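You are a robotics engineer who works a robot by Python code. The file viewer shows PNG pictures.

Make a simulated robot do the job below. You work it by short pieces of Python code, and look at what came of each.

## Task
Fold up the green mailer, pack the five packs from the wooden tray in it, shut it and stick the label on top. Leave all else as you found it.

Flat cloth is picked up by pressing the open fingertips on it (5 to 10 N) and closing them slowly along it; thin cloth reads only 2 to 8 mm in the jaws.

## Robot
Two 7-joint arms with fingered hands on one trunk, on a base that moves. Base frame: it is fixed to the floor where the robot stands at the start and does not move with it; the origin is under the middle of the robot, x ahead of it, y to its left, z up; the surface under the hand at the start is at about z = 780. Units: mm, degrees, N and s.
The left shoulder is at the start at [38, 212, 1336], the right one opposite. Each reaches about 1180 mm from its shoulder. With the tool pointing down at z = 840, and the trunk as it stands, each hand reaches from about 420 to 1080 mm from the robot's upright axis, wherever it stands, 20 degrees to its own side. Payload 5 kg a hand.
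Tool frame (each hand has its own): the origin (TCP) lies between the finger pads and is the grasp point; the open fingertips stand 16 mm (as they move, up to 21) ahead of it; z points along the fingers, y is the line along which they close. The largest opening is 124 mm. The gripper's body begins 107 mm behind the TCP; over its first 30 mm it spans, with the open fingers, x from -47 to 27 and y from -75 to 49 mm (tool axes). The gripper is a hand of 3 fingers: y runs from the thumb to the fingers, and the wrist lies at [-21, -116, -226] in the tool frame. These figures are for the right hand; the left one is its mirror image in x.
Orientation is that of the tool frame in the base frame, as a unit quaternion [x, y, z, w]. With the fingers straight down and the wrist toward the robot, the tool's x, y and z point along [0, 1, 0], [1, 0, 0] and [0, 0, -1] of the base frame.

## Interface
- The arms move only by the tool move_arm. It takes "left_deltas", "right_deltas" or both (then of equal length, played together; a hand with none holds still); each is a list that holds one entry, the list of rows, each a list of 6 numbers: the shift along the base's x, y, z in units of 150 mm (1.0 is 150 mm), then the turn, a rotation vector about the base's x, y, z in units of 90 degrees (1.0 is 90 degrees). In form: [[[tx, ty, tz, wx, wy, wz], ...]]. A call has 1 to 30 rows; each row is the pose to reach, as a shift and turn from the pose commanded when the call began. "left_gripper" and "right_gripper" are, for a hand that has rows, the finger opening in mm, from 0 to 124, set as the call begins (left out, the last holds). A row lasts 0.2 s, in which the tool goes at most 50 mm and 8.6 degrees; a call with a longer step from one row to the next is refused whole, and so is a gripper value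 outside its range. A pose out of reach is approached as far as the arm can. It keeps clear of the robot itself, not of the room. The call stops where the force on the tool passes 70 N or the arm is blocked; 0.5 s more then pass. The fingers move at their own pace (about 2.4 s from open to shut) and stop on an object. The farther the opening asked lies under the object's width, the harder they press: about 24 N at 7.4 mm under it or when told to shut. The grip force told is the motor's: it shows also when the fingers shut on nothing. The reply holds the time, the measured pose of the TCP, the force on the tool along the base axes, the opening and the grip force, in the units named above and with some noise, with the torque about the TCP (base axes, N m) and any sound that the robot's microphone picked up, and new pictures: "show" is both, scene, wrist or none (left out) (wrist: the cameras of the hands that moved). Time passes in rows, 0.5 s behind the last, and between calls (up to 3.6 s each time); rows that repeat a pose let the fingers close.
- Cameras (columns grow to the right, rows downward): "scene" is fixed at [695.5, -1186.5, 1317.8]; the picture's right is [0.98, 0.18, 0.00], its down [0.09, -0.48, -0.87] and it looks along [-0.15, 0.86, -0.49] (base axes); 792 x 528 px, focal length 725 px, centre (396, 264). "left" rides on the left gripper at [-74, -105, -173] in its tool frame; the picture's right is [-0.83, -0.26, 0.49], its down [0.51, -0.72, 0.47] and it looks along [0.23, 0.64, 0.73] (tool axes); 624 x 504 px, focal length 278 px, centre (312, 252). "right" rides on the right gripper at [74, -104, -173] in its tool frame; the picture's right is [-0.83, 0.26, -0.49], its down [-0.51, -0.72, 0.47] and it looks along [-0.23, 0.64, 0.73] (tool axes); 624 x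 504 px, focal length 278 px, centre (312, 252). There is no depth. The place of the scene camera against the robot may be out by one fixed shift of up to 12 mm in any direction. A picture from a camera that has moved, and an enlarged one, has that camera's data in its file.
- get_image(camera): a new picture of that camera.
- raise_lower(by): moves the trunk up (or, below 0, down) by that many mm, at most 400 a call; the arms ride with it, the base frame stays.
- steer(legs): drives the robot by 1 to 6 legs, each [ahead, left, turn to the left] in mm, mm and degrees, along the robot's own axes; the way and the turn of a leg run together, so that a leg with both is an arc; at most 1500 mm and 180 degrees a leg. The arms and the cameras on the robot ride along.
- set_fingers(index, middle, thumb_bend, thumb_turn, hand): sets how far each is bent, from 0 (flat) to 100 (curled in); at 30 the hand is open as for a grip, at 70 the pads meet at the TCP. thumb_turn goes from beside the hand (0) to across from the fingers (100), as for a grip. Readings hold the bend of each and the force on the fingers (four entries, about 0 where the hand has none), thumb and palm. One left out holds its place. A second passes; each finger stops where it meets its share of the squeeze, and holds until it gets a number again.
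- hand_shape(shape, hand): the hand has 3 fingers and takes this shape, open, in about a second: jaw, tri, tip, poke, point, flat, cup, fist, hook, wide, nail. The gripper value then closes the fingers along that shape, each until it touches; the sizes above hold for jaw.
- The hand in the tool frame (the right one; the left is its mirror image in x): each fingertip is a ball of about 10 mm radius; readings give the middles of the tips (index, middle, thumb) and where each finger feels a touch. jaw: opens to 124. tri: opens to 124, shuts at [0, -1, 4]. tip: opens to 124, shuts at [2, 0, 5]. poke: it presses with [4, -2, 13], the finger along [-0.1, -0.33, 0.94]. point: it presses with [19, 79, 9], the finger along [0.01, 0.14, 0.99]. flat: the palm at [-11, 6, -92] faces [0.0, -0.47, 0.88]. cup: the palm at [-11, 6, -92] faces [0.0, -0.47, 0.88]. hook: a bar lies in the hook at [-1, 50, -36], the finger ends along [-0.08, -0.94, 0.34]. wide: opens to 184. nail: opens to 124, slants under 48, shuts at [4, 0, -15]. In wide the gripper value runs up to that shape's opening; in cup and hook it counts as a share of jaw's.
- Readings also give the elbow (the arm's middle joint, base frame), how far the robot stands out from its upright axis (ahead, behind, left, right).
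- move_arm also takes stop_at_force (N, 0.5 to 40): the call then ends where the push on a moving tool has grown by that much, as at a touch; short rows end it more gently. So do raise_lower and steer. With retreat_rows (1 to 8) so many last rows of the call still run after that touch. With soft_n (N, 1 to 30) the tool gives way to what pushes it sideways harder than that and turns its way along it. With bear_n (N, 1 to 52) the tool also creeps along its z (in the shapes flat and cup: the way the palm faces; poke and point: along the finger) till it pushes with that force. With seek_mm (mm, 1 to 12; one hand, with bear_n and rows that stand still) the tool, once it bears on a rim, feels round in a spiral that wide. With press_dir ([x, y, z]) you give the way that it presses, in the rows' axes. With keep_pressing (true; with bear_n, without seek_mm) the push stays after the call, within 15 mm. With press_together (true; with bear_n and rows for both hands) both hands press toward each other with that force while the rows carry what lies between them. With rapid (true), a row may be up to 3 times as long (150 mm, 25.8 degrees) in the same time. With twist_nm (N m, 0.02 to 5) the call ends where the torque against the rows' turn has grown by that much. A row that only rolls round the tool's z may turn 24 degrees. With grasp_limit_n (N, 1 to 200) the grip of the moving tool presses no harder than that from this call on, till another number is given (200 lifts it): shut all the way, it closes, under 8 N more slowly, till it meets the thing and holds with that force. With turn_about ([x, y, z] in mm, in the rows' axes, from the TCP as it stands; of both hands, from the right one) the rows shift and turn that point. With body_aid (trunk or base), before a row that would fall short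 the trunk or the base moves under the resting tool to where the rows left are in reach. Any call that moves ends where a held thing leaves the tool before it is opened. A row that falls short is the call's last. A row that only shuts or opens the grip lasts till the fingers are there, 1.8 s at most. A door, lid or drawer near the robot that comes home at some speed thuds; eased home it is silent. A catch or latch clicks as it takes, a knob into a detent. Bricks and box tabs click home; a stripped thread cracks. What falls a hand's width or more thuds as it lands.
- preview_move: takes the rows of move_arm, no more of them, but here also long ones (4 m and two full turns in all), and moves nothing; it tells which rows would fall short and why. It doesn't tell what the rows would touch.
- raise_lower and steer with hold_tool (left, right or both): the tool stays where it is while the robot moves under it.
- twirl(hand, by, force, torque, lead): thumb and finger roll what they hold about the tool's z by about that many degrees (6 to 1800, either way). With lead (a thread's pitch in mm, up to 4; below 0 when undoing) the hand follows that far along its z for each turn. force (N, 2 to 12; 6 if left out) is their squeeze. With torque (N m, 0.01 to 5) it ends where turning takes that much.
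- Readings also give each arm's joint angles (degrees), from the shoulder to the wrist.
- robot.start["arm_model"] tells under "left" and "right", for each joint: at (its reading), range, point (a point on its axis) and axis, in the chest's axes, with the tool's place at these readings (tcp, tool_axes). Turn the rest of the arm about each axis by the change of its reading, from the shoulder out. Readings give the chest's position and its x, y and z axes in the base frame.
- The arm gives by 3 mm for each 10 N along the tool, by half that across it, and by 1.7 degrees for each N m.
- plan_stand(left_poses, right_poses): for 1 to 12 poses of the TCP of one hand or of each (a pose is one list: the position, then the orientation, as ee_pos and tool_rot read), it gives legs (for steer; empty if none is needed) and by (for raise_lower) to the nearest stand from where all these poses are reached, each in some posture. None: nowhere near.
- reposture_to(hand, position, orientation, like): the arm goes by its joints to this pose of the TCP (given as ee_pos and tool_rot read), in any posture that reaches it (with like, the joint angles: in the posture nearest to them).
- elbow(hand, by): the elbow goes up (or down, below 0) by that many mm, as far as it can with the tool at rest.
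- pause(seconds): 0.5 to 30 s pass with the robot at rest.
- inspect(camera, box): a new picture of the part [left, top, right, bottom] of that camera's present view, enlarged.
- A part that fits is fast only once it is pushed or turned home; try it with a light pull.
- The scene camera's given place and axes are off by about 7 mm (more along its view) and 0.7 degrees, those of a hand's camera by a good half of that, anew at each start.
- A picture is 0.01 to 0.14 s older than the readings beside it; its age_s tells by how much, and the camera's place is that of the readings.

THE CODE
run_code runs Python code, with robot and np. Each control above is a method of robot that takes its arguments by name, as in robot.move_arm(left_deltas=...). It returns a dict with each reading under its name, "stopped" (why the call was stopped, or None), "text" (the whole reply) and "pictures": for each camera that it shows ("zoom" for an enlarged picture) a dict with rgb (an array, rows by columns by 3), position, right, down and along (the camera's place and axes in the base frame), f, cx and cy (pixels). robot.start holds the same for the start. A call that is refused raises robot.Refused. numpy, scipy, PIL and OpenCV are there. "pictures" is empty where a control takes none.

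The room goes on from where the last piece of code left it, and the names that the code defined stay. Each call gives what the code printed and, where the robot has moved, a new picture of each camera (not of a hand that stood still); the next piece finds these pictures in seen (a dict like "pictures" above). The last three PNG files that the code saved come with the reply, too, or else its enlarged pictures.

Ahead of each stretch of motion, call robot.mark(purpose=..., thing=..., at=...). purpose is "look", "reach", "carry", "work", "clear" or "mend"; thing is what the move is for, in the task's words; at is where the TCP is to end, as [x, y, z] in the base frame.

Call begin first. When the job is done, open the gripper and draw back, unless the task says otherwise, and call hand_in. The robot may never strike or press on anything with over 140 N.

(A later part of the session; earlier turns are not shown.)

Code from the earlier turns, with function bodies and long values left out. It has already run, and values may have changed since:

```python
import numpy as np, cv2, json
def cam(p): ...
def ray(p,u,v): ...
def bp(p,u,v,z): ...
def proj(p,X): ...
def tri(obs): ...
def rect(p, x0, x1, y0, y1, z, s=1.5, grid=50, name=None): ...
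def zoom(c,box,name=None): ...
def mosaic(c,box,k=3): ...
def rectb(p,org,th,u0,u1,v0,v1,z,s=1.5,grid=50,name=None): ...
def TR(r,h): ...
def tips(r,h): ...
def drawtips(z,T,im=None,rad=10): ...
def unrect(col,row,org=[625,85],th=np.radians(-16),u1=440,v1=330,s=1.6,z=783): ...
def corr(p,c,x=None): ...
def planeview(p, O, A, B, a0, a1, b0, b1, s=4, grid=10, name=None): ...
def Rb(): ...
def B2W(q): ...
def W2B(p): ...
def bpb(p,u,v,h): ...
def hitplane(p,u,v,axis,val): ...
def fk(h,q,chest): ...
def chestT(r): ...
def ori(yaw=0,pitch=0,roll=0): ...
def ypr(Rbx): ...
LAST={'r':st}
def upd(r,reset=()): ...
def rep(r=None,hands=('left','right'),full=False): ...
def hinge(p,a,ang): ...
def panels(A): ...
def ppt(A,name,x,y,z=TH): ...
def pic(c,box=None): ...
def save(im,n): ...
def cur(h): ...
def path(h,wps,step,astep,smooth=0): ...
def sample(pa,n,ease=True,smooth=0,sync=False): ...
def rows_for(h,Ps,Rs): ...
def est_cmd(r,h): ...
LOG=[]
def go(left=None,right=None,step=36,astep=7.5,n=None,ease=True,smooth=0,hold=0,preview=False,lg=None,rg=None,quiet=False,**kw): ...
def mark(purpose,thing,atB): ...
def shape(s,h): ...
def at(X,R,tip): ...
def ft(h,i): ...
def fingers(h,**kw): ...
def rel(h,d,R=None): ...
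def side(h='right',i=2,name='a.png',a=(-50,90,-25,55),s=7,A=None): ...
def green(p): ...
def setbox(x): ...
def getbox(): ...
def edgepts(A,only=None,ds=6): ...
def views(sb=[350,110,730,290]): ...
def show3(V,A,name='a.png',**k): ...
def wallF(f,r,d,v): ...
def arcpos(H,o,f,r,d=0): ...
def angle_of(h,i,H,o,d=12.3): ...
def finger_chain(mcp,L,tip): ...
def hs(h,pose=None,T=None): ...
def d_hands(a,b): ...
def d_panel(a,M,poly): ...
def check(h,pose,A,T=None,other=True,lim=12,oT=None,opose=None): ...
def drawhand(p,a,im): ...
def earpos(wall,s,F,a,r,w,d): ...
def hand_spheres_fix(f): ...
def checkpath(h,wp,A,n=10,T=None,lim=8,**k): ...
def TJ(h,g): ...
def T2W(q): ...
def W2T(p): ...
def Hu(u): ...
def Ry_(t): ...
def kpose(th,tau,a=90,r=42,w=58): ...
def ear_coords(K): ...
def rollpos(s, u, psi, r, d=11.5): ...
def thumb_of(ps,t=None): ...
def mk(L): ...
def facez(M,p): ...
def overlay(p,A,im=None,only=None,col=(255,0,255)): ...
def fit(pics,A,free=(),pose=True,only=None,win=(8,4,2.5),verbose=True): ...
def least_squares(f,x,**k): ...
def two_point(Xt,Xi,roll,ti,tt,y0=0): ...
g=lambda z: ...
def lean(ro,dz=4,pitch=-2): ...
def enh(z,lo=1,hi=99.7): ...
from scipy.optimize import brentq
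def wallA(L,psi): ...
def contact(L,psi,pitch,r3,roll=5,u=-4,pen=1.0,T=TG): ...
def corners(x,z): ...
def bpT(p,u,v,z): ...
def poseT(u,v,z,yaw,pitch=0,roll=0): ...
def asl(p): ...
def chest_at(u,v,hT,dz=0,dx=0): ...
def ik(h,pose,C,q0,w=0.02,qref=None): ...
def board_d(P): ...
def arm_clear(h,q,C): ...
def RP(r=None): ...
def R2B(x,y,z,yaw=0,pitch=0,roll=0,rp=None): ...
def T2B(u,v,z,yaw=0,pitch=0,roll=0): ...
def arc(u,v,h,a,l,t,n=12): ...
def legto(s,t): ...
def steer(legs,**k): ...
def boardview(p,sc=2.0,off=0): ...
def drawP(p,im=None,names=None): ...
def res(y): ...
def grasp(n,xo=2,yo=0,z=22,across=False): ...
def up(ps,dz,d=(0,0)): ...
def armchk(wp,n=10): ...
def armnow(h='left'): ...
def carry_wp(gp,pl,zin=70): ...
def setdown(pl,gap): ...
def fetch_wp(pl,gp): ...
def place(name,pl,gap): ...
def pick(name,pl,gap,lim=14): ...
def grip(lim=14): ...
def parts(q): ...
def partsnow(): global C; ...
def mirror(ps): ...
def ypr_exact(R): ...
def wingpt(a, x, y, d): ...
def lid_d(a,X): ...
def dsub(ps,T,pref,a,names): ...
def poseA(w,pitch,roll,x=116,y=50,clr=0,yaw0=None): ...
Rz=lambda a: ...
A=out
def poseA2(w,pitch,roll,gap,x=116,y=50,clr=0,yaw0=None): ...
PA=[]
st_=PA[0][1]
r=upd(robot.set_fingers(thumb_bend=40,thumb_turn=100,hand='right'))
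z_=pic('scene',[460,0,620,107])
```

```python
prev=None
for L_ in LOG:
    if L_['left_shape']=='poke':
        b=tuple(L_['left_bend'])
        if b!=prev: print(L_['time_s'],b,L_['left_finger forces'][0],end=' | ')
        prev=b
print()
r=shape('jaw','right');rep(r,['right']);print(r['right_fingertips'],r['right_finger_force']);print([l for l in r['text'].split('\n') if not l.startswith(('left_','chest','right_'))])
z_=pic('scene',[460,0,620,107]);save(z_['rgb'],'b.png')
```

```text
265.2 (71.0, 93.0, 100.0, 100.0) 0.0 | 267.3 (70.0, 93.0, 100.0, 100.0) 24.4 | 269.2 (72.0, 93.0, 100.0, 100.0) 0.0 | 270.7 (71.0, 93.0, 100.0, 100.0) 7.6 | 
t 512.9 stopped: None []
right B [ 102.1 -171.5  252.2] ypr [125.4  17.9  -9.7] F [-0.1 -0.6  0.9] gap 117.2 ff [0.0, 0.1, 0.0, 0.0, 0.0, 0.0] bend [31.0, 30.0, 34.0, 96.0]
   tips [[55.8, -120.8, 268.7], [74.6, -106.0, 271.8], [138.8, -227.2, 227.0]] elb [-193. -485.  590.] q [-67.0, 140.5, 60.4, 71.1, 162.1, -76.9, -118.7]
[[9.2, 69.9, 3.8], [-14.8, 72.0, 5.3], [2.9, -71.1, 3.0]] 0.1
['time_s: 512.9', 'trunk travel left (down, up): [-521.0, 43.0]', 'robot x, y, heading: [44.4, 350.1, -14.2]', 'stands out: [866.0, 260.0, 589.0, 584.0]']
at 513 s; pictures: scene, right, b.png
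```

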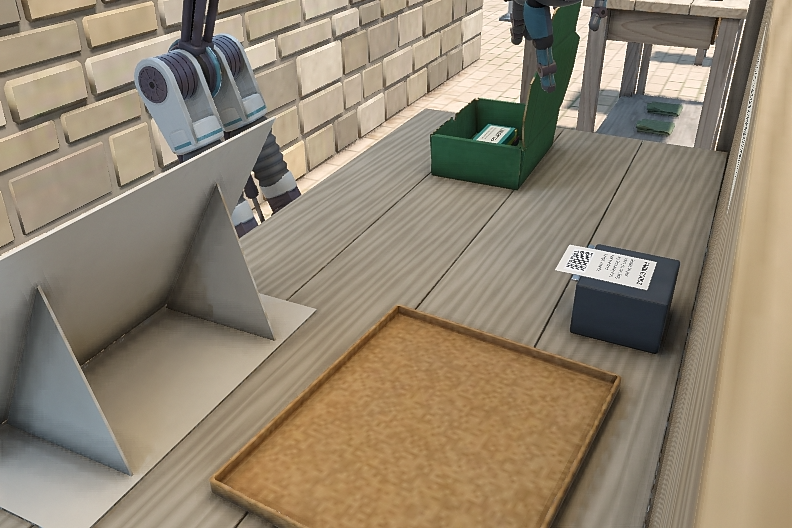

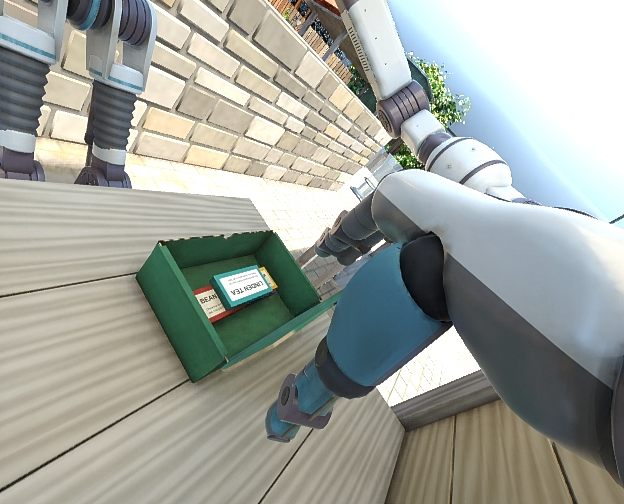

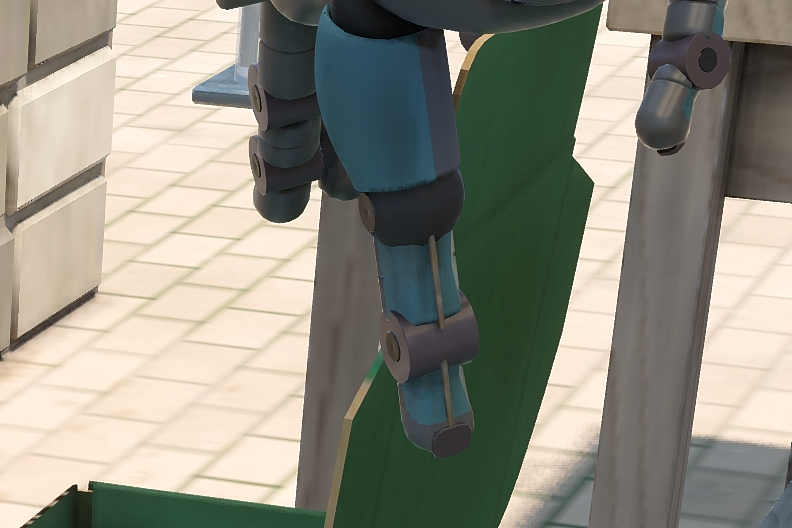

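```python
mark('reach','lid wings of the green mailer',st_[0])
r=go(left=[st_],right=[mirror(st_)],n=7,rg=66)
V=views([350,0,730,253]);show3(V,A)
```

```text
!! off target left [-0.3 14.4 15.4]
!! off target right [ -0.1 -21.   22.2]
t 515.1 stopped: None []
left B [ 99.2 149.5 228.2] ypr [-125.4   18.1   10.1] F [-0.3 -0.5  0.4] gap 65.5 ff [0.1, 0.0, 0.0, 0.0, 0.1, 0.1] bend [49.0, 49.0, 49.0, 100.0]
   tips [[68.1, 120.0, 235.4], [89.6, 106.9, 239.2], [123.0, 182.2, 210.9]] elb [-213.  493.  412.] q [82.5, 39.3, -67.4, 72.2, 126.5, -87.5, -98.7]
right B [  99.4 -156.1  235. ] ypr [125.5  17.5 -10. ] F [ 0.2  0.4 -0.1] gap 64.2 ff [0.1, 0.0, 0.0, 0.0, 0.0, 0.0] bend [49.0, 49.0, 49.0, 100.0]
   tips [[69.2, -126.1, 241.8], [88.2, -113.7, 245.9], [122.9, -188.0, 218.0]] elb [-183. -480.  588.] q [-66.6, 141.8, 58.0, 72.1, 163.5, -74.1, -120.1]
TEXT: ['right hand out of reach, approached as far as the arm can: row 4 (row 4: joint 1, 5 at its end (1 is at the shoulder); short by 11.0 mm and 0.0 degrees)', "left joints allow a turn about the tool's z of: [90.0, -240.0]", "right joints allow a turn about the tool's z of: [0.0, -20.0]"]
at 515 s; pictures: scene, right, left, a.png, b.png
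```

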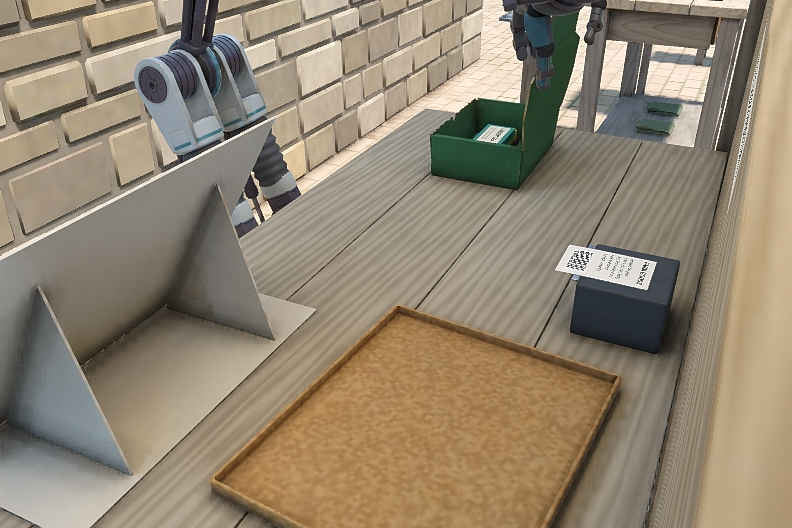

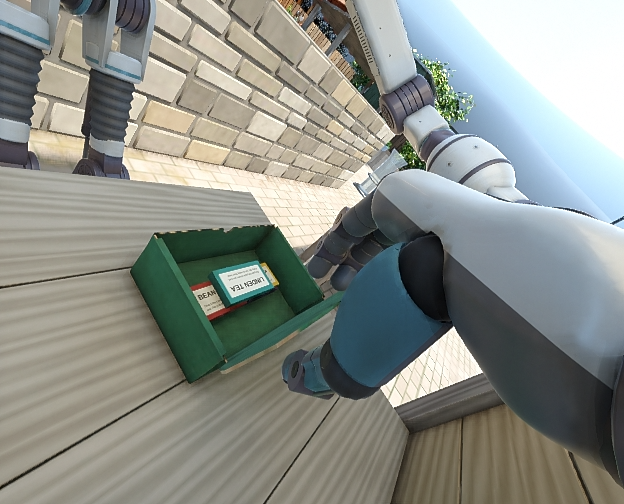

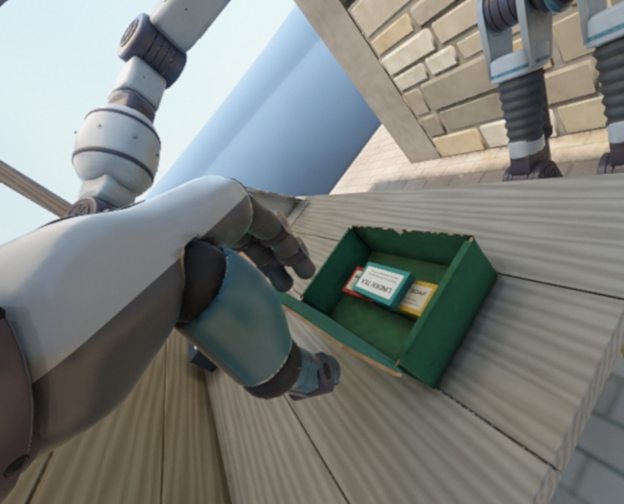

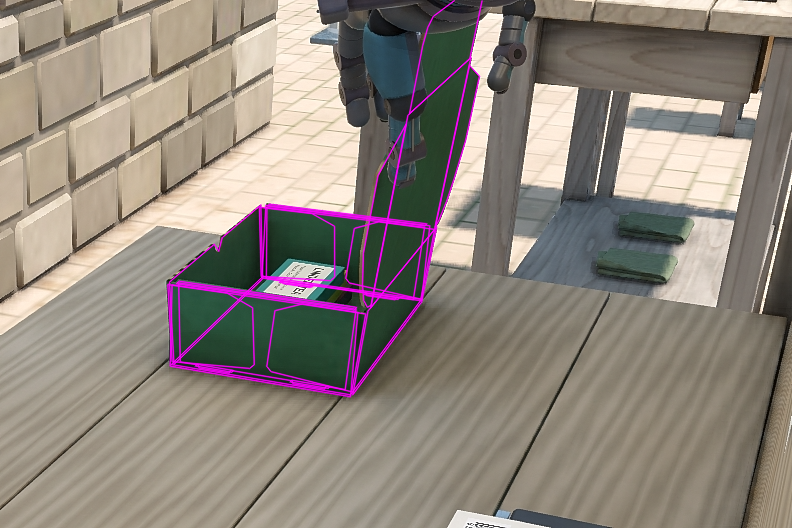

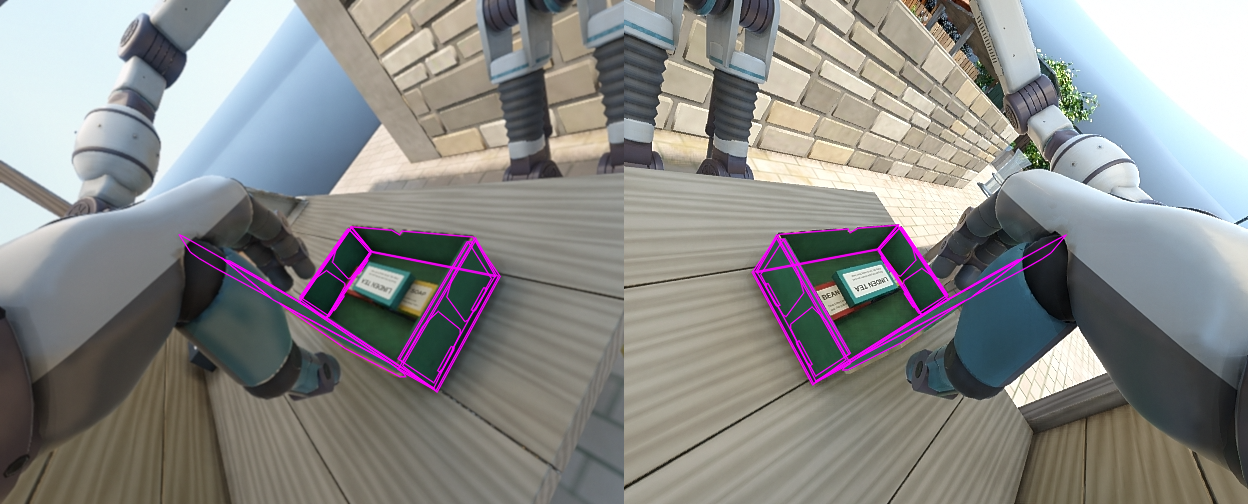

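```python
r=LAST['r'];C=chestT(r);qR=np.array(r['right_joint angles']);qL=np.array(r['left_joint angles'])
def chain(h,poses,q,C,w=0.02):
    out=[]
    for p_ in poses:
        q,e=ik(h,(B2W(p_[0]),Rb()@p_[1]),C,q,w=w);out.append((np.round(q).astype(int).tolist(),round(e,1)))
    return out
for dz in(0,40,-60,-120):
    C2=C.copy();C2[2,3]+=dz
    print('dz',dz)
    for o_ in chain('right',[mirror(p[1]) for p in PA],qR,C2): print('  ',o_)
# self-motion range at the present tool pose
pr=TR(r,'right');q=qR.copy()
for k in range(8):
    q,e=ik('right',pr,C,q,w=0.05,qref=q+np.array([25,-25,-25,0,0,0,0]));print(np.round(q),round(e,1),np.round(W2B(fk('right',q,C)[2][3])))
```

```text
dz 0
   ([-63, 143, 53, 78, 161, -66, -118], np.float64(26.3))
   ([-63, 141, 54, 80, 161, -61, -114], np.float64(24.6))
   ([-63, 138, 55, 84, 161, -54, -109], np.float64(19.5))
   ([-63, 135, 55, 89, 161, -46, -103], np.float64(13.7))
   ([-63, 131, 54, 97, 161, -32, -93], np.float64(0.0))
   ([-60, 131, 51, 100, 160, -25, -89], np.float64(0.0))
   ([-57, 132, 47, 103, 161, -19, -84], np.float64(0.0))
   ([-55, 133, 44, 106, 161, -12, -80], np.float64(0.0))
   ([-53, 136, 42, 107, 161, -8, -77], np.float64(0.0))
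   ([-53, 138, 41, 107, 161, -8, -76], np.float64(0.0))
dz 40
   ([-63, 144, 50, 79, 161, -61, -120], np.float64(38.1))
   ([-63, 143, 50, 81, 161, -56, -116], np.float64(36.3))
   ([-63, 140, 51, 85, 161, -50, -110], np.float64(31.3))
   ([-63, 137, 51, 89, 161, -42, -104], np.float64(25.6))
   ([-63, 134, 51, 96, 161, -28, -94], np.float64(11.6))
   ([-63, 133, 50, 99, 161, -23, -91], np.float64(5.2))
   ([-63, 132, 49, 101, 161, -18, -88], np.float64(0.0))
   ([-61, 133, 47, 104, 161, -11, -84], np.float64(0.0))
   ([-59, 136, 44, 106, 161, -7, -80], np.float64(0.0))
   ([-58, 138, 43, 105, 161, -6, -79], np.float64(0.0))
dz -60
   ([-63, 141, 59, 76, 161, -72, -115], np.float64(11.2))
   ([-63, 139, 60, 79, 161, -67, -111], np.float64(9.3))
   ([-63, 136, 61, 83, 161, -60, -106], np.float64(4.2))
   ([-62, 133, 60, 89, 161, -51, -100], np.float64(0.0))
   ([-57, 131, 54, 99, 160, -34, -88], np.float64(0.0))
   ([-54, 131, 50, 102, 159, -28, -83], np.float64(0.0))
   ([-50, 132, 46, 105, 159, -22, -78], np.float64(0.0))
   ([-48, 133, 42, 108, 160, -15, -75], np.float64(0.0))
   ([-45, 136, 39, 109, 161, -10, -72], np.float64(0.0))
   ([-45, 139, 39, 109, 161, -10, -71], np.float64(0.0))
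dz -120
   ([-63, 140, 65, 75, 161, -77, -111], np.float64(0.0))
   ([-62, 138, 65, 78, 161, -71, -107], np.float64(0.0))
   ([-60, 135, 63, 84, 161, -63, -101], np.float64(0.0))
   ([-58, 132, 61, 90, 160, -54, -95], np.float64(0.0))
   ([-51, 130, 54, 100, 158, -37, -82], np.float64(0.0))
   ([-48, 130, 51, 103, 156, -31, -77], np.float64(0.0))
   ([-45, 131, 46, 106, 156, -25, -72], np.float64(0.0))
   ([-41, 133, 42, 109, 156, -18, -67], np.float64(0.0))
   ([-39, 136, 39, 110, 157, -14, -64], np.float64(0.0))
   ([-39, 138, 39, 110, 157, -14, -63], np.float64(0.0))
[ -63.  141.   55.   76.  161.  -70. -118.] 17.9 [-191. -482.  609.]
[ -63.  141.   55.   76.  161.  -70. -118.] 17.9 [-191. -482.  609.]
[ -63.  141.   55.   76.  161.  -70. -118.] 17.9 [-191. -482.  609.]
[ -63.  141.   55.   76.  161.  -70. -118.] 17.9 [-191. -482.  609.]
[ -63.  141.   55.   76.  161.  -70. -118.] 17.9 [-191. -482.  609.]
[ -63.  141.   55.   76.  161.  -70. -118.] 17.9 [-191. -482.  609.]
[ -63.  141.   55.   76.  161.  -70. -118.] 17.9 [-191. -482.  609.]
[ -63.  141.   55.   76.  161.  -70. -118.] 17.9 [-191. -482.  609.]
at 515 s; pictures: none, as the robot has not moved
```

```python
for pi in(0,6,12,18):
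    for ro in(8,14,20,26):
        ps,a,T_=poseA2(0,pi,ro,66,x=120,clr=1,yaw0=-120)
        q,e=ik('right',(B2W(mirror(ps)[0]),Rb()@mirror(ps)[1]),C,qR)
        print(pi,ro,np.round(ps[0]),ypr(ps[1]),check('left',ps,a,T_,other=False,lim=6),np.round(q),round(e,1))
```

```text
0 8 [ 99. 132. 200.] [-123.4   -0.     8. ] [('lid', 1.0, 'middle3'), ('T', 2.0, 'palm'), ('WL', 0.8, 'thumb2')] [ -63.  144.   56.   82.  147.  -60. -107.] 1.1
0 14 [100. 132. 200.] [-124.4   -0.    14. ] [('lid', 1.0, 'middle3'), ('WL', 0.2, 'thumb2')] [ -61.  143.   52.   85.  151.  -54. -115.] 0.0
0 20 [101. 133. 199.] [-125.3   -0.    20. ] [('lid', 1.0, 'middle3'), ('WL', -0.5, 'thumb2')] [ -62.  140.   54.   87.  150.  -50. -119.] 0.0
0 26 [103. 134. 199.] [-128.3   -0.    26. ] [('lid', 1.0, 'middle3'), ('WL', 1.8, 'thumb2')] [ -63.  137.   55.   88.  151.  -49. -127.] 0.0
6 8 [ 99. 132. 204.] [-122.1    6.     8. ] [('lid', 1.0, 'middle3'), ('T', 2.6, 'palm'), ('WL', 1.1, 'thumb2')] [ -63.  144.   54.   79.  155.  -61. -112.] 1.8
6 14 [100. 132. 204.] [-123.3    6.    14. ] [('lid', 1.0, 'middle3'), ('WL', 1.0, 'thumb2')] [ -63.  142.   54.   82.  156.  -58. -117.] 0.0
6 20 [101. 133. 204.] [-124.3    6.    20. ] [('lid', 1.0, 'middle3'), ('WL', 0.2, 'thumb2')] [ -63.  139.   54.   85.  157.  -53. -123.] 0.0
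6 26 [103. 134. 203.] [-127.1    6.    26. ] [('lid', 1.0, 'middle3'), ('WL', 2.2, 'thumb2')] [ -63.  138.   53.   86.  160.  -51. -131.] 0.0
12 8 [ 99. 132. 209.] [-121.3   12.     8. ] [('lid', 1.0, 'middle3'), ('T', 5.5, 'middle1'), ('WL', 1.2, 'thumb2')] [ -63.  144.   53.   78.  161.  -63. -115.] 7.4
12 14 [100. 133. 209.] [-122.5   12.    14. ] [('lid', 1.0, 'middle3'), ('WL', 1.1, 'thumb2')] [ -63.  141.   53.   81.  161.  -59. -119.] 7.7
12 20 [101. 133. 208.] [-123.6   12.    20. ] [('lid', 1.0, 'middle3'), ('WL', 0.8, 'thumb2')] [ -63.  139.   54.   84.  161.  -55. -124.] 10.0
12 26 [103. 135. 208.] [-126.3   12.    26. ] [('lid', 1.0, 'middle3'), ('WL', 2.4, 'thumb2')] [ -63.  137.   54.   86.  161.  -52. -129.] 15.4
18 8 [ 99. 133. 213.] [-120.7   18.     8. ] [('lid', 1.0, 'middle3'), ('T', 3.3, 'middle1'), ('WL', 1.2, 'thumb2')] [ -63.  142.   54.   79.  161.  -63. -114.] 25.2
18 14 [100. 134. 213.] [-122.   18.   14.] [('lid', 1.0, 'middle3'), ('WL', 1.2, 'thumb2')] [ -63.  140.   54.   82.  161.  -59. -118.] 25.5
18 20 [101. 134. 213.] [-123.2   18.    20. ] [('lid', 1.0, 'middle3'), ('WL', 1.1, 'thumb2')] [ -63.  138.   55.   85.  161.  -55. -122.] 27.6
18 26 [102. 136. 212.] [-125.9   18.    26. ] [('lid', 1.0, 'middle3'), ('WL', 2.6, 'thumb2')] [ -63.  136.   55.   87.  161.  -53. -127.] 32.5
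at 515 s; pictures: none, as the robot has not moved
```

```python
PA=[]
for w,pi,ro,gp_,y0,clr,x_ in[(0,5,14,66,-122,3,124),(0,5,14,66,-118,0,124),(12,5,13,66,-111,0,124),(25,6,12,66,-104,0,123),(50,9,9,66,-86,0,121),(58,10,8,56,-82,0,120),(68,11,7,46,-77,0,118),(82,12,6,46,-77,0,117),(98,13,5,46,-73,0,116),(116,13,5,46,-74,0,116)]:
    ps,a,T_=poseA2(w,pi,ro,gp_,x=x_,clr=clr,yaw0=y0);PA.append((w,ps,a,T_))
    print(w,np.round(ps[0],1),ypr(ps[1]),check('left',ps,a,T_,other=False,lim=8))
for o_ in chain('right',[mirror(p[1]) for p in PA],qR,C): print('  ',o_)
st_=PA[0][1]
checkpath('left',[st_],A,n=6,lim=8,other=False);checkpath('right',[mirror(st_)],A,n=6,lim=8,other=False)
_=go(left=[p[1] for p in PA],right=[mirror(p[1]) for p in PA],preview=True,n=24)
```

```text
0 [ 98.7 132.5 207.5] [-123.9    5.    14. ] [('lid', 3.0, 'middle3'), ('WL', 0.7, 'thumb2')]
0 [ 98.5 130.8 207.8] [-119.7    5.    14. ] [('lid', -0.0, 'middle3'), ('WL', -2.1, 'thumb2')]
12 [ 92.5 130.7 208.9] [-112.    5.   13.] [('lid', -0.0, 'middle3'), ('WL', -1.8, 'thumb2')]
25 [ 85.9 128.6 209.8] [-103.5    6.    12. ] [('lid', 0.0, 'middle3'), ('WL', -1.8, 'thumb2')]
50 [ 75.1 120.3 212.1] [-88.8   9.    9. ] [('lid', 0.0, 'middle3'), ('T', 3.9, 'middle2'), ('WL', 0.5, 'thumb2')]
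58 [ 71.6 119.9 211.6] [-83.2  10.    8. ] [('lid', 0.0, 'middle3'), ('T', 1.8, 'middle2'), ('WL', 0.3, 'thumb2')]
68 [ 67.2 117.  210. ] [-77.1  11.    7. ] [('lid', 0.0, 'middle2'), ('T', 1.7, 'middle2'), ('WL', 0.0, 'thumb2')]
82 [ 63.6 105.8 210.1] [-71.9  12.    6. ] [('lid', 0.0, 'middle2'), ('T', 1.2, 'middle2'), ('WL', -0.0, 'thumb3')]
98 [ 61.7  92.6 210. ] [-69.1  13.    5. ] [('lid', 0.0, 'middle2'), ('T', 0.9, 'middle2'), ('WL', -0.0, 'thumb3')]
116 [ 62.3  76.4 209.9] [-70.  13.   5.] [('lid', 0.0, 'middle2'), ('T', 0.9, 'middle2'), ('WL', 0.0, 'thumb3')]
   ([-62, 142, 54, 83, 155, -57, -117], np.float64(0.0))
   ([-62, 141, 53, 84, 155, -54, -114], np.float64(0.0))
   ([-60, 139, 51, 89, 155, -47, -107], np.float64(0.0))
   ([-58, 138, 49, 93, 156, -40, -101], np.float64(0.0))
   ([-55, 137, 45, 99, 159, -28, -91], np.float64(0.0))
   ([-54, 136, 43, 101, 160, -23, -87], np.float64(0.0))
   ([-52, 136, 41, 104, 161, -17, -84], np.float64(0.0))
   ([-52, 136, 40, 106, 161, -11, -79], np.float64(0.0))
   ([-52, 137, 40, 107, 161, -8, -76], np.float64(0.0))
   ([-53, 138, 41, 107, 161, -8, -76], np.float64(0.0))
0 [ 99. 147. 225.] [('lid', 4.7, 'middle3'), ('WL', 7.0, 'thumb3')]
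1 [ 99. 144. 221.] [('lid', 4.3, 'middle3'), ('WL', 6.7, 'thumb3')]
2 [ 99. 141. 218.] [('lid', 3.9, 'middle3'), ('WL', 5.6, 'thumb3')]
3 [ 99. 138. 214.] [('lid', 3.4, 'middle3'), ('WL', 4.6, 'thumb3')]
4 [ 99. 135. 211.] [('lid', 2.9, 'middle3'), ('WL', 3.0, 'thumb2')]
5 [ 99. 132. 208.] [('lid', 2.3, 'middle3'), ('WL', 1.2, 'thumb2')]
0 [  99. -152.  230.] [('lid', 6.8, 'middle3'), ('T', 7.5, 'middle3')]
1 [  99. -148.  226.] [('lid', 6.3, 'middle3'), ('WR', 7.4, 'thumb3')]
2 [  99. -144.  221.] [('lid', 5.8, 'middle3'), ('WR', 6.4, 'thumb3')]
3 [  99. -140.  217.] [('lid', 5.2, 'middle3'), ('WR', 5.0, 'thumb3')]
4 [  99. -136.  212.] [('lid', 4.6, 'middle3'), ('WR', 3.5, 'thumb2')]
5 [  99. -132.  208.] [('lid', 3.9, 'middle3'), ('WR', 0.8, 'thumb2')]
24 rows: every row is in reach
left fingertips at the last pose, as now bent (base frame): [[720.0, 215.0, 996.0], [745.0, 218.0, 998.0], [720.0, 299.0, 978.0]]
right fingertips at the last pose, as now bent (base frame): [[705.0, 147.0, 996.0], [725.0, 133.0, 998.0], [665.0, 74.0, 979.0]]
at 515 s; pictures: scene
```

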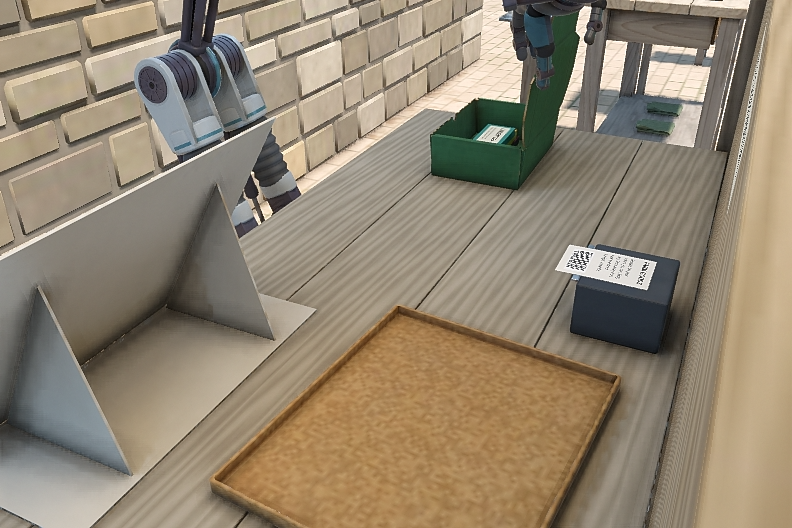

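```python
mark('work','lid wings of the green mailer',PA[4][1][0])
r=go(left=[p[1] for p in PA[:5]],right=[mirror(p[1]) for p in PA[:5]],n=15)
V=views([350,0,730,253]);a=dict(A);a.update(WL=50,WR=50);show3(V,a)
```

```text
t 518.6 stopped: None []
left B [ 73.4 119.8 213.5] ypr [-89.2   8.7   9.1] F [ 0.7  0.4 -1.7] gap 65.4 ff [0.0, 2.0, 0.0, 0.1, 2.8, 0.0] bend [49.0, 49.0, 49.0, 100.0]
   tips [[65.7, 77.0, 213.8], [90.0, 77.6, 217.5], [74.1, 161.0, 203.0]] elb [-274.  561.  427.] q [81.1, 50.4, -72.6, 98.9, 104.1, -52.8, -55.6]
right B [  75.  -120.8  215. ] ypr [88.9  8.7 -8.8] F [-0.2 -1.3 -0.1] gap 65.0 ff [0.1, 3.2, 0.0, 0.0, 2.6, 0.1] bend [49.0, 49.0, 49.0, 100.0]
   tips [[68.6, -78.3, 215.4], [91.3, -78.9, 219.2], [74.0, -164.0, 205.1]] elb [-229. -530.  629.] q [-58.8, 134.3, 51.0, 98.3, 149.0, -29.7, -83.1]
TEXT: ["left joints allow a turn about the tool's z of: [140.0, -190.0]", "right joints allow a turn about the tool's z of: [50.0, -70.0]"]
at 519 s; pictures: scene, right, left, a.png, b.png
```

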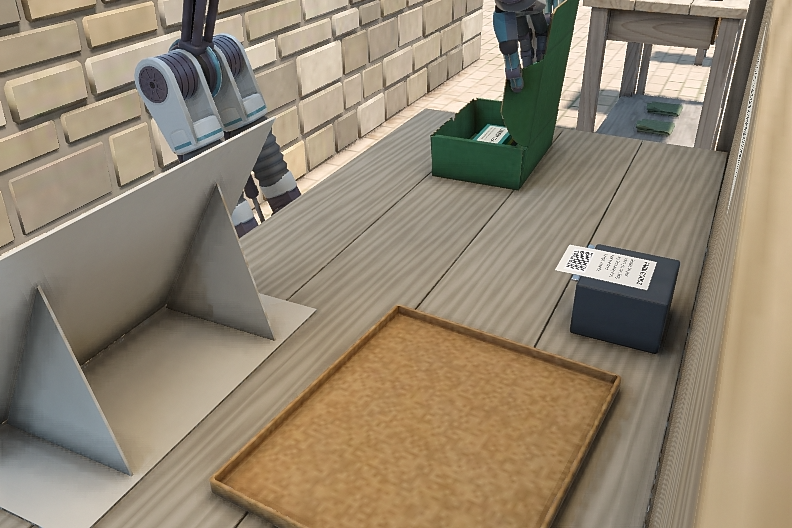

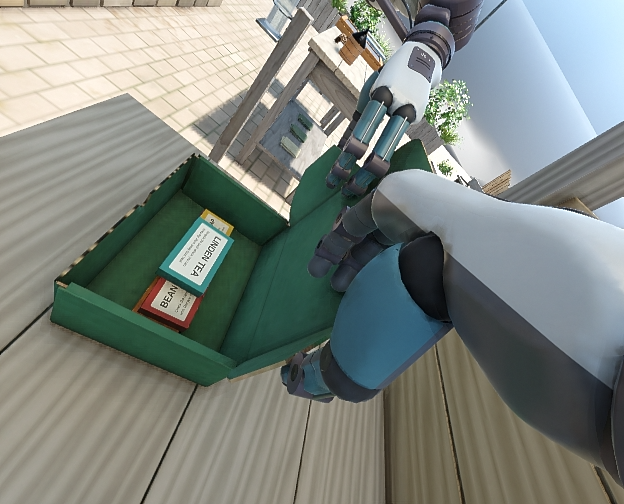

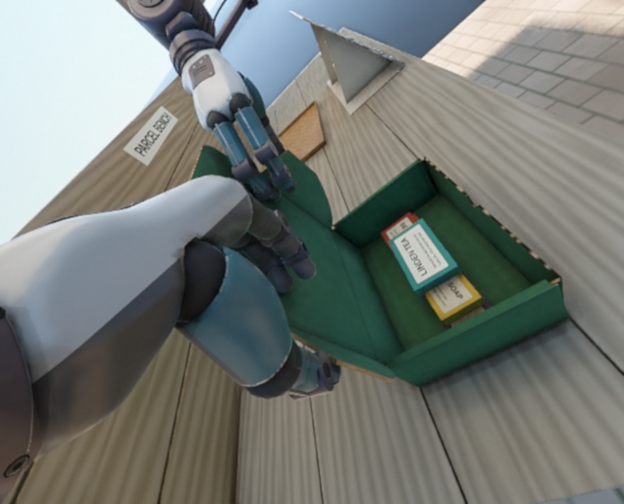

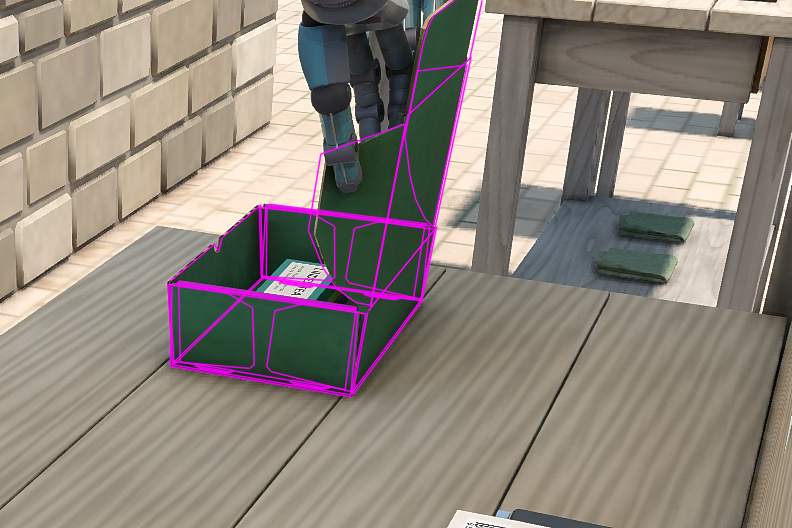

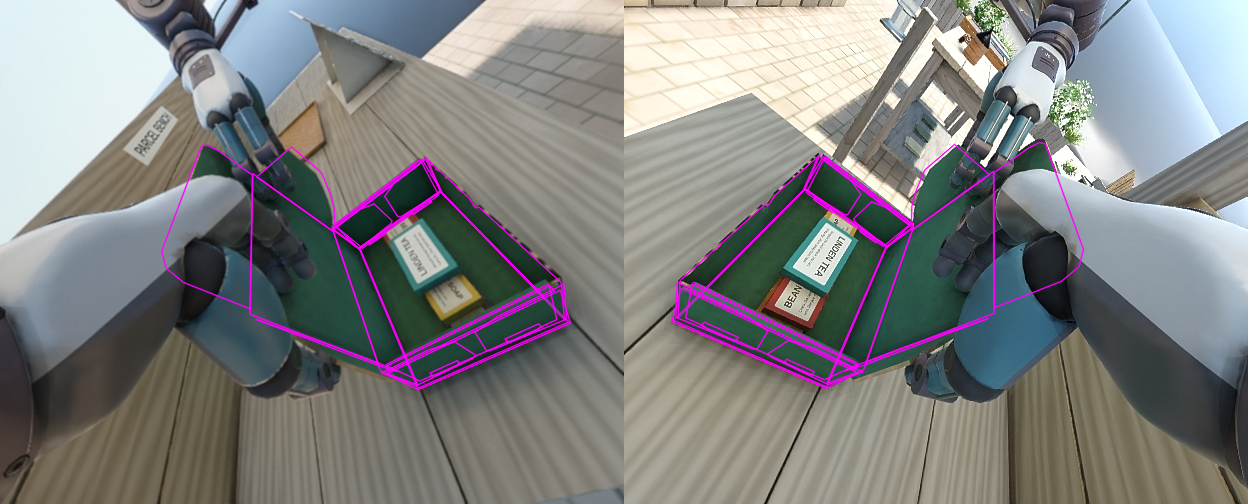

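```python
a=dict(A);a.update(WL=45,WR=45)
a=fit(V,a,free=('K','lid','WL','WR'),only=('base','F','K','L','R','lid','WL','WR','T'))
show3(V,a)
for h,n in(('left','WL'),('right','WR')):
    M=panels(a)[n][0];X=W2B(tips(LAST['r'],h))[2];q=np.linalg.inv(M)@np.r_[X,1];print(h,'thumb on wing x,y,d',np.round([q[0]-162.5,abs(q[1])-117,q[2]-1.2],1),'finger',np.round(lid_d(a,W2B(tips(LAST['r'],h))[1]),1))
```

```text
box [645.24 198.39 -13.4 ] {'K': 86.3, 'lid': -1.6, 'WL': 41.4, 'WR': 39.0} n [321, 65, 154] med 0.8
left thumb on wing x,y,d [121.7  48.8  -9.9] finger [ 11.1 137.6  76.7]
right thumb on wing x,y,d [123.5  54.6  -8.5] finger [ 11.2 139.2 -79.8]
at 519 s; pictures: a.png, b.png
```

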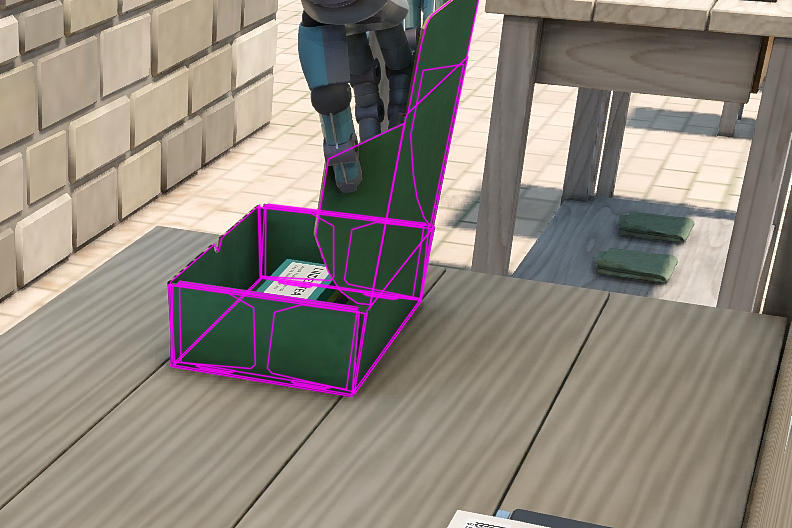

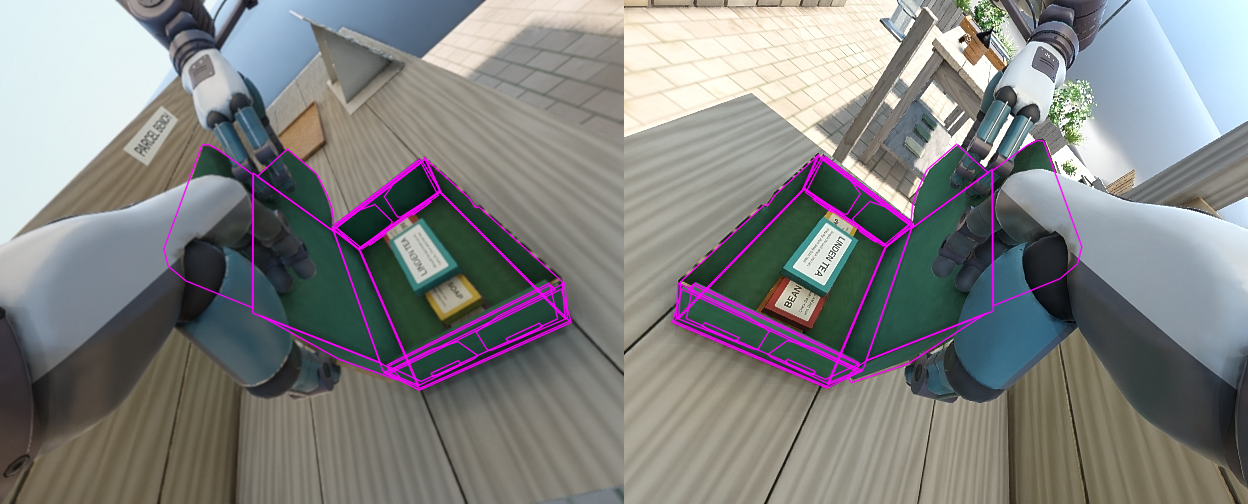

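```python
A.update(K=a['K'],lid=a['lid'])
mark('work','lid wings of the green mailer',PA[-1][1][0])
r=go(left=[p[1] for p in PA[5:]],right=[mirror(p[1]) for p in PA[5:]],n=12,lg=46,rg=46)
V=views([350,0,730,253]);a=dict(A);a.update(WL=110,WR=110)
a=fit(V,a,free=('K','lid','WL','WR'),only=('base','F','K','L','R','lid','WL','WR','T'))
show3(V,a)
for h,n in(('left','WL'),('right','WR')):
    M=panels(a)[n][0];X=W2B(tips(LAST['r'],h))[2];q=np.linalg.inv(M)@np.r_[X,1];print(h,'thumb on wing x,y,d',np.round([q[0]-162.5,abs(q[1])-117,q[2]-1.2],1),'finger',np.round(lid_d(a,W2B(tips(LAST['r'],h))[1]),1))
```

```text
t 520.4 stopped: stopped in row 7 (left hand): the held thing left the tool; the commanded pose is now the measured one []
left B [ 69.1 120.1 208.9] ypr [-80.1  10.4   7.1] F [0.2 0.7 0.5] gap 47.4 ff [0.0, 0.9, 0.0, 0.0, 0.7, 0.0] bend [55.0, 56.0, 52.0, 100.0]
   tips [[66.9, 87.1, 209.0], [90.8, 91.7, 211.9], [64.1, 159.4, 197.3]] elb [-287.  578.  431.] q [80.6, 52.8, -74.1, 102.7, 99.0, -46.3, -43.8]
right B [  69.3 -119.5  209.2] ypr [79.5 10.3 -7.1] F [ 0.4 -0.6  0.5] gap 45.0 ff [0.1, 0.4, 0.0, 0.0, 0.7, 0.0] bend [56.0, 56.0, 55.0, 100.0]
   tips [[67.6, -86.4, 208.9], [91.2, -90.0, 212.5], [63.9, -159.2, 198.7]] elb [-244. -538.  631.] q [-58.0, 133.0, 49.3, 102.0, 146.2, -21.9, -73.7]
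TEXT: ["left joints allow a turn about the tool's z of: [150.0, -180.0]", "right joints allow a turn about the tool's z of: [40.0, -80.0]", 'stopped in row 7 (left hand): the held thing left the tool; the commanded pose is now the measured one']
box [644.6  196.92 -12.97] {'K': 85.7, 'lid': -1.4, 'WL': 96.5, 'WR': 98.3} n [307, 103, 196] med 0.86
left thumb on wing x,y,d [114.8  30.9 -47.3] finger [ 11.4 131.9  92.6]
right thumb on wing x,y,d [115.9  32.3 -46.3] finger [ 12.4 132.5 -89.1]
at 521 s; pictures: scene, right, left, a.png, b.png
```

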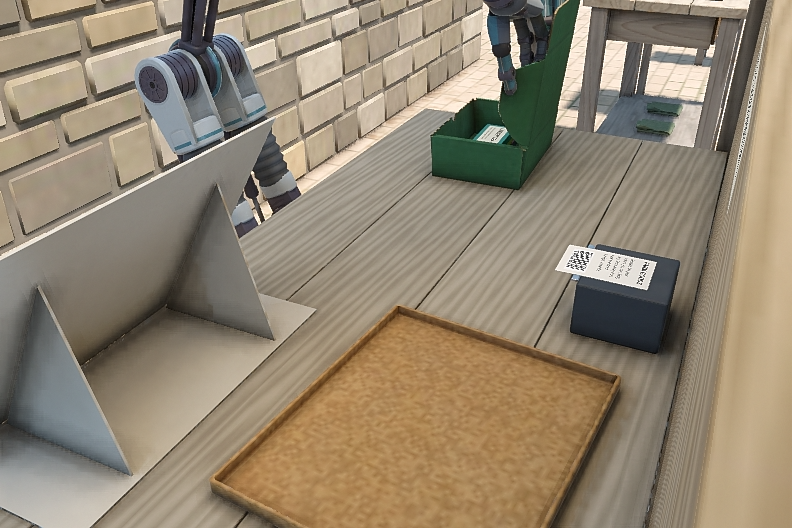

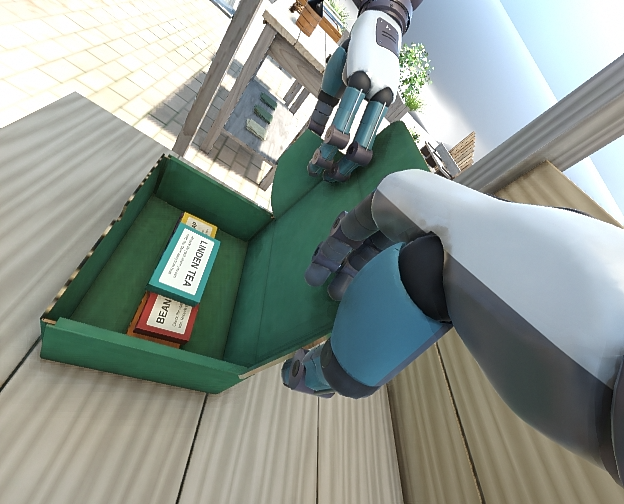

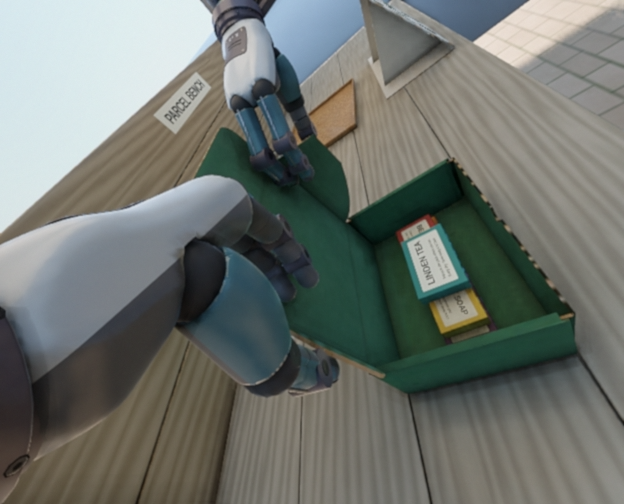

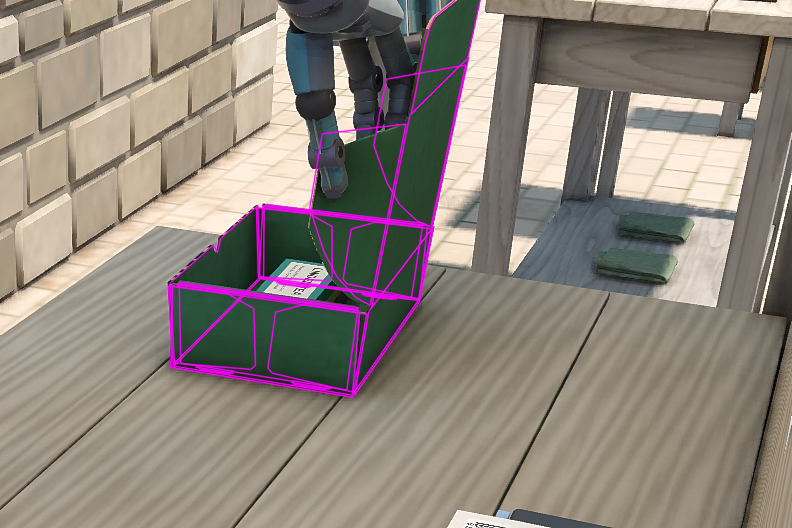

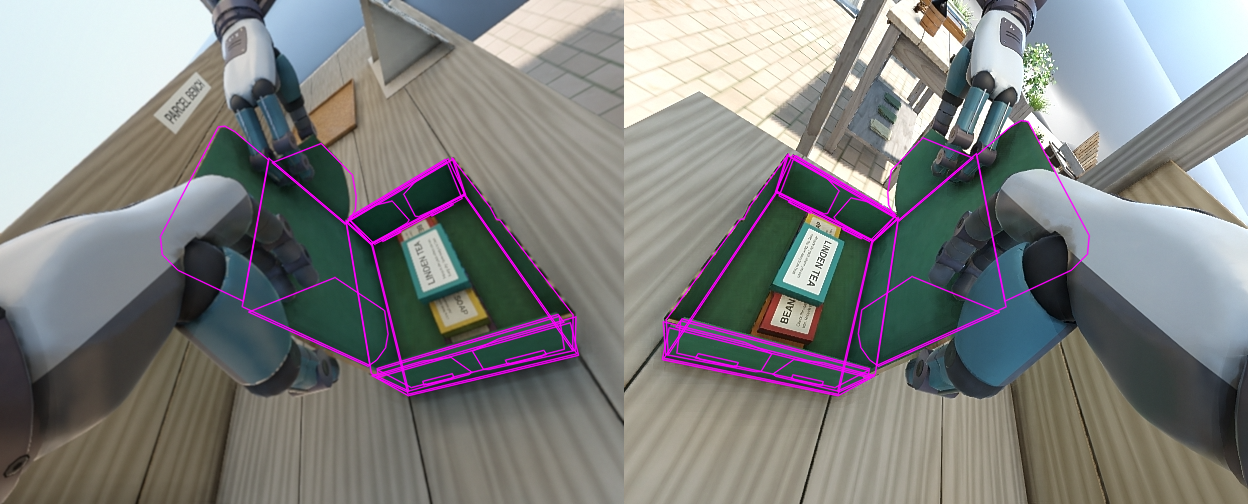

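```python
a=dict(A);a.update(WL=48,WR=48)
a=fit(V,a,free=('K','lid','WL','WR'),only=('base','F','K','L','R','lid','WL','WR','T'))
show3(V,a)
def wingrep(a):
    for h,n in(('left','WL'),('right','WR')):
        M=panels(a)[n][0];X=W2B(tips(LAST['r'],h))[2];q=np.linalg.inv(M)@np.r_[X,1];print(h,'thumb on wing x,y,d',np.round([q[0]-162.5,abs(q[1])-117,q[2]-1.2],1),'finger',np.round(lid_d(a,W2B(tips(LAST['r'],h))[1]),1),LAST['r'][h+'_fingertips'])
wingrep(a)
```

```text
box [644.7  196.89 -13.08] {'K': 84.4, 'lid': 0.2, 'WL': 53.0, 'WR': 53.5} n [320, 104, 203] med 0.87
left thumb on wing x,y,d [115.   56.1 -12.3] finger [ 12.6 131.9  92.8] [[-8.5, 31.6, 4.7], [16.0, 31.7, 4.8], [1.2, -41.0, 4.5]]
right thumb on wing x,y,d [116.2  56.1  -9.5] finger [ 13.2 132.6 -88.9] [[8.4, 31.6, 5.1], [-15.7, 33.0, 4.6], [-1.5, -41.3, 3.4]]
at 521 s; pictures: a.png, b.png
```

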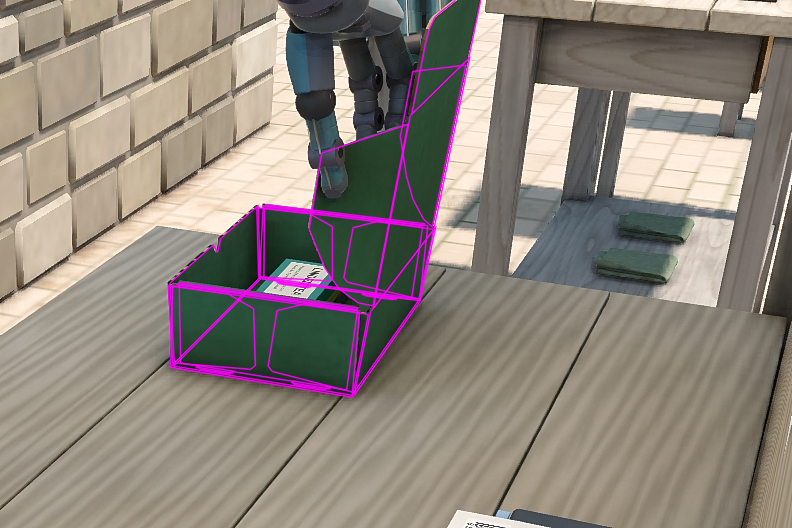

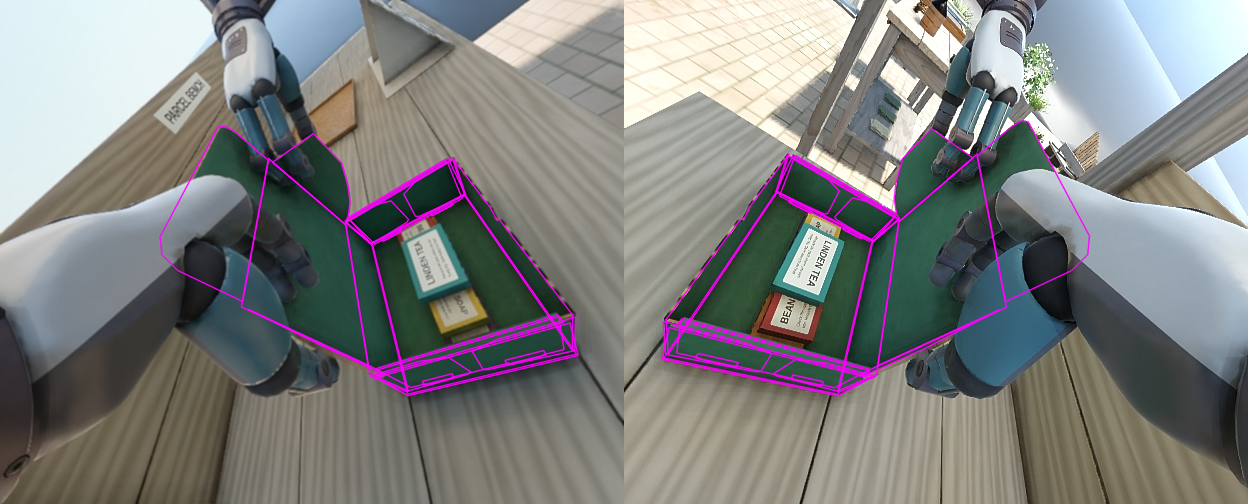

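```python
A.update(K=85,lid=-0.5)
TLn=[[-8.5,31.6,4.8],[16,32,4.8],[1.3,-41,4]];TRn=(np.array(TLn)*[-1,1,1]).tolist()
def poseA3(w,pitch,roll,T_,x=116,y=52,yaw0=-75,dl=12.3,dw=11):
    a=dict(A);a.update(WL=w,WR=w)
    P=lambda z:at(wingpt(a,x,y,dw),ori(z,pitch,roll),T_[2])
    z=brentq(lambda z:lid_d(a,P(z)[0]+P(z)[1]@np.array(T_[1]))[0]-dl,-110,-40);return P(z),a
PB=[]
for w,pi,ro,y in[(64,11,7,55),(80,13,6,53),(96,16,6,52),(114,19,6,52)]:
    ps,a=poseA3(w,pi,ro,TLn,y=y);PB.append(ps)
    print(w,np.round(ps[0],1),ypr(ps[1]),check('left',ps,a,TLn,other=False,lim=8),d_hands(hs('left',ps,TLn),hs('right',mirror(ps),TRn)))
_=go(left=PB,right=[mirror(p) for p in PB],preview=True,n=11)
```

```text
64 [ 66.8 112.5 210.7] [-73.9  11.    7. ] [('lid', -1.4, 'middle2'), ('T', -0.0, 'middle2'), ('WL', -4.0, 'thumb2')] (np.float64(94.6), 'index1', 'index1')
80 [ 64.7 100.1 212.7] [-68.4  13.    6. ] [('lid', -2.7, 'middle2'), ('T', -1.9, 'middle2'), ('WL', -1.6, 'thumb2')] (np.float64(73.5), 'index1', 'index1')
96 [ 63.9  87.  214.9] [-65.1  16.    6. ] [('lid', -3.0, 'middle2'), ('T', -2.5, 'middle2'), ('WL', -0.7, 'thumb3')] (np.float64(52.8), 'index1', 'index1')
114 [ 64.4  71.1 216.8] [-65.2  19.    6. ] [('lid', -2.5, 'middle2'), ('T', -2.2, 'middle2'), ('WL', -0.7, 'thumb3')] (np.float64(26.2), 'index1', 'index1')
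11 rows: every row is in reach
left fingertips at the last pose, as now bent (base frame): [[721.0, 218.0, 1003.0], [745.0, 224.0, 1005.0], [716.0, 289.0, 980.0]]
right fingertips at the last pose, as now bent (base frame): [[705.0, 143.0, 1003.0], [723.0, 127.0, 1005.0], [667.0, 80.0, 979.0]]
at 521 s; pictures: scene
```

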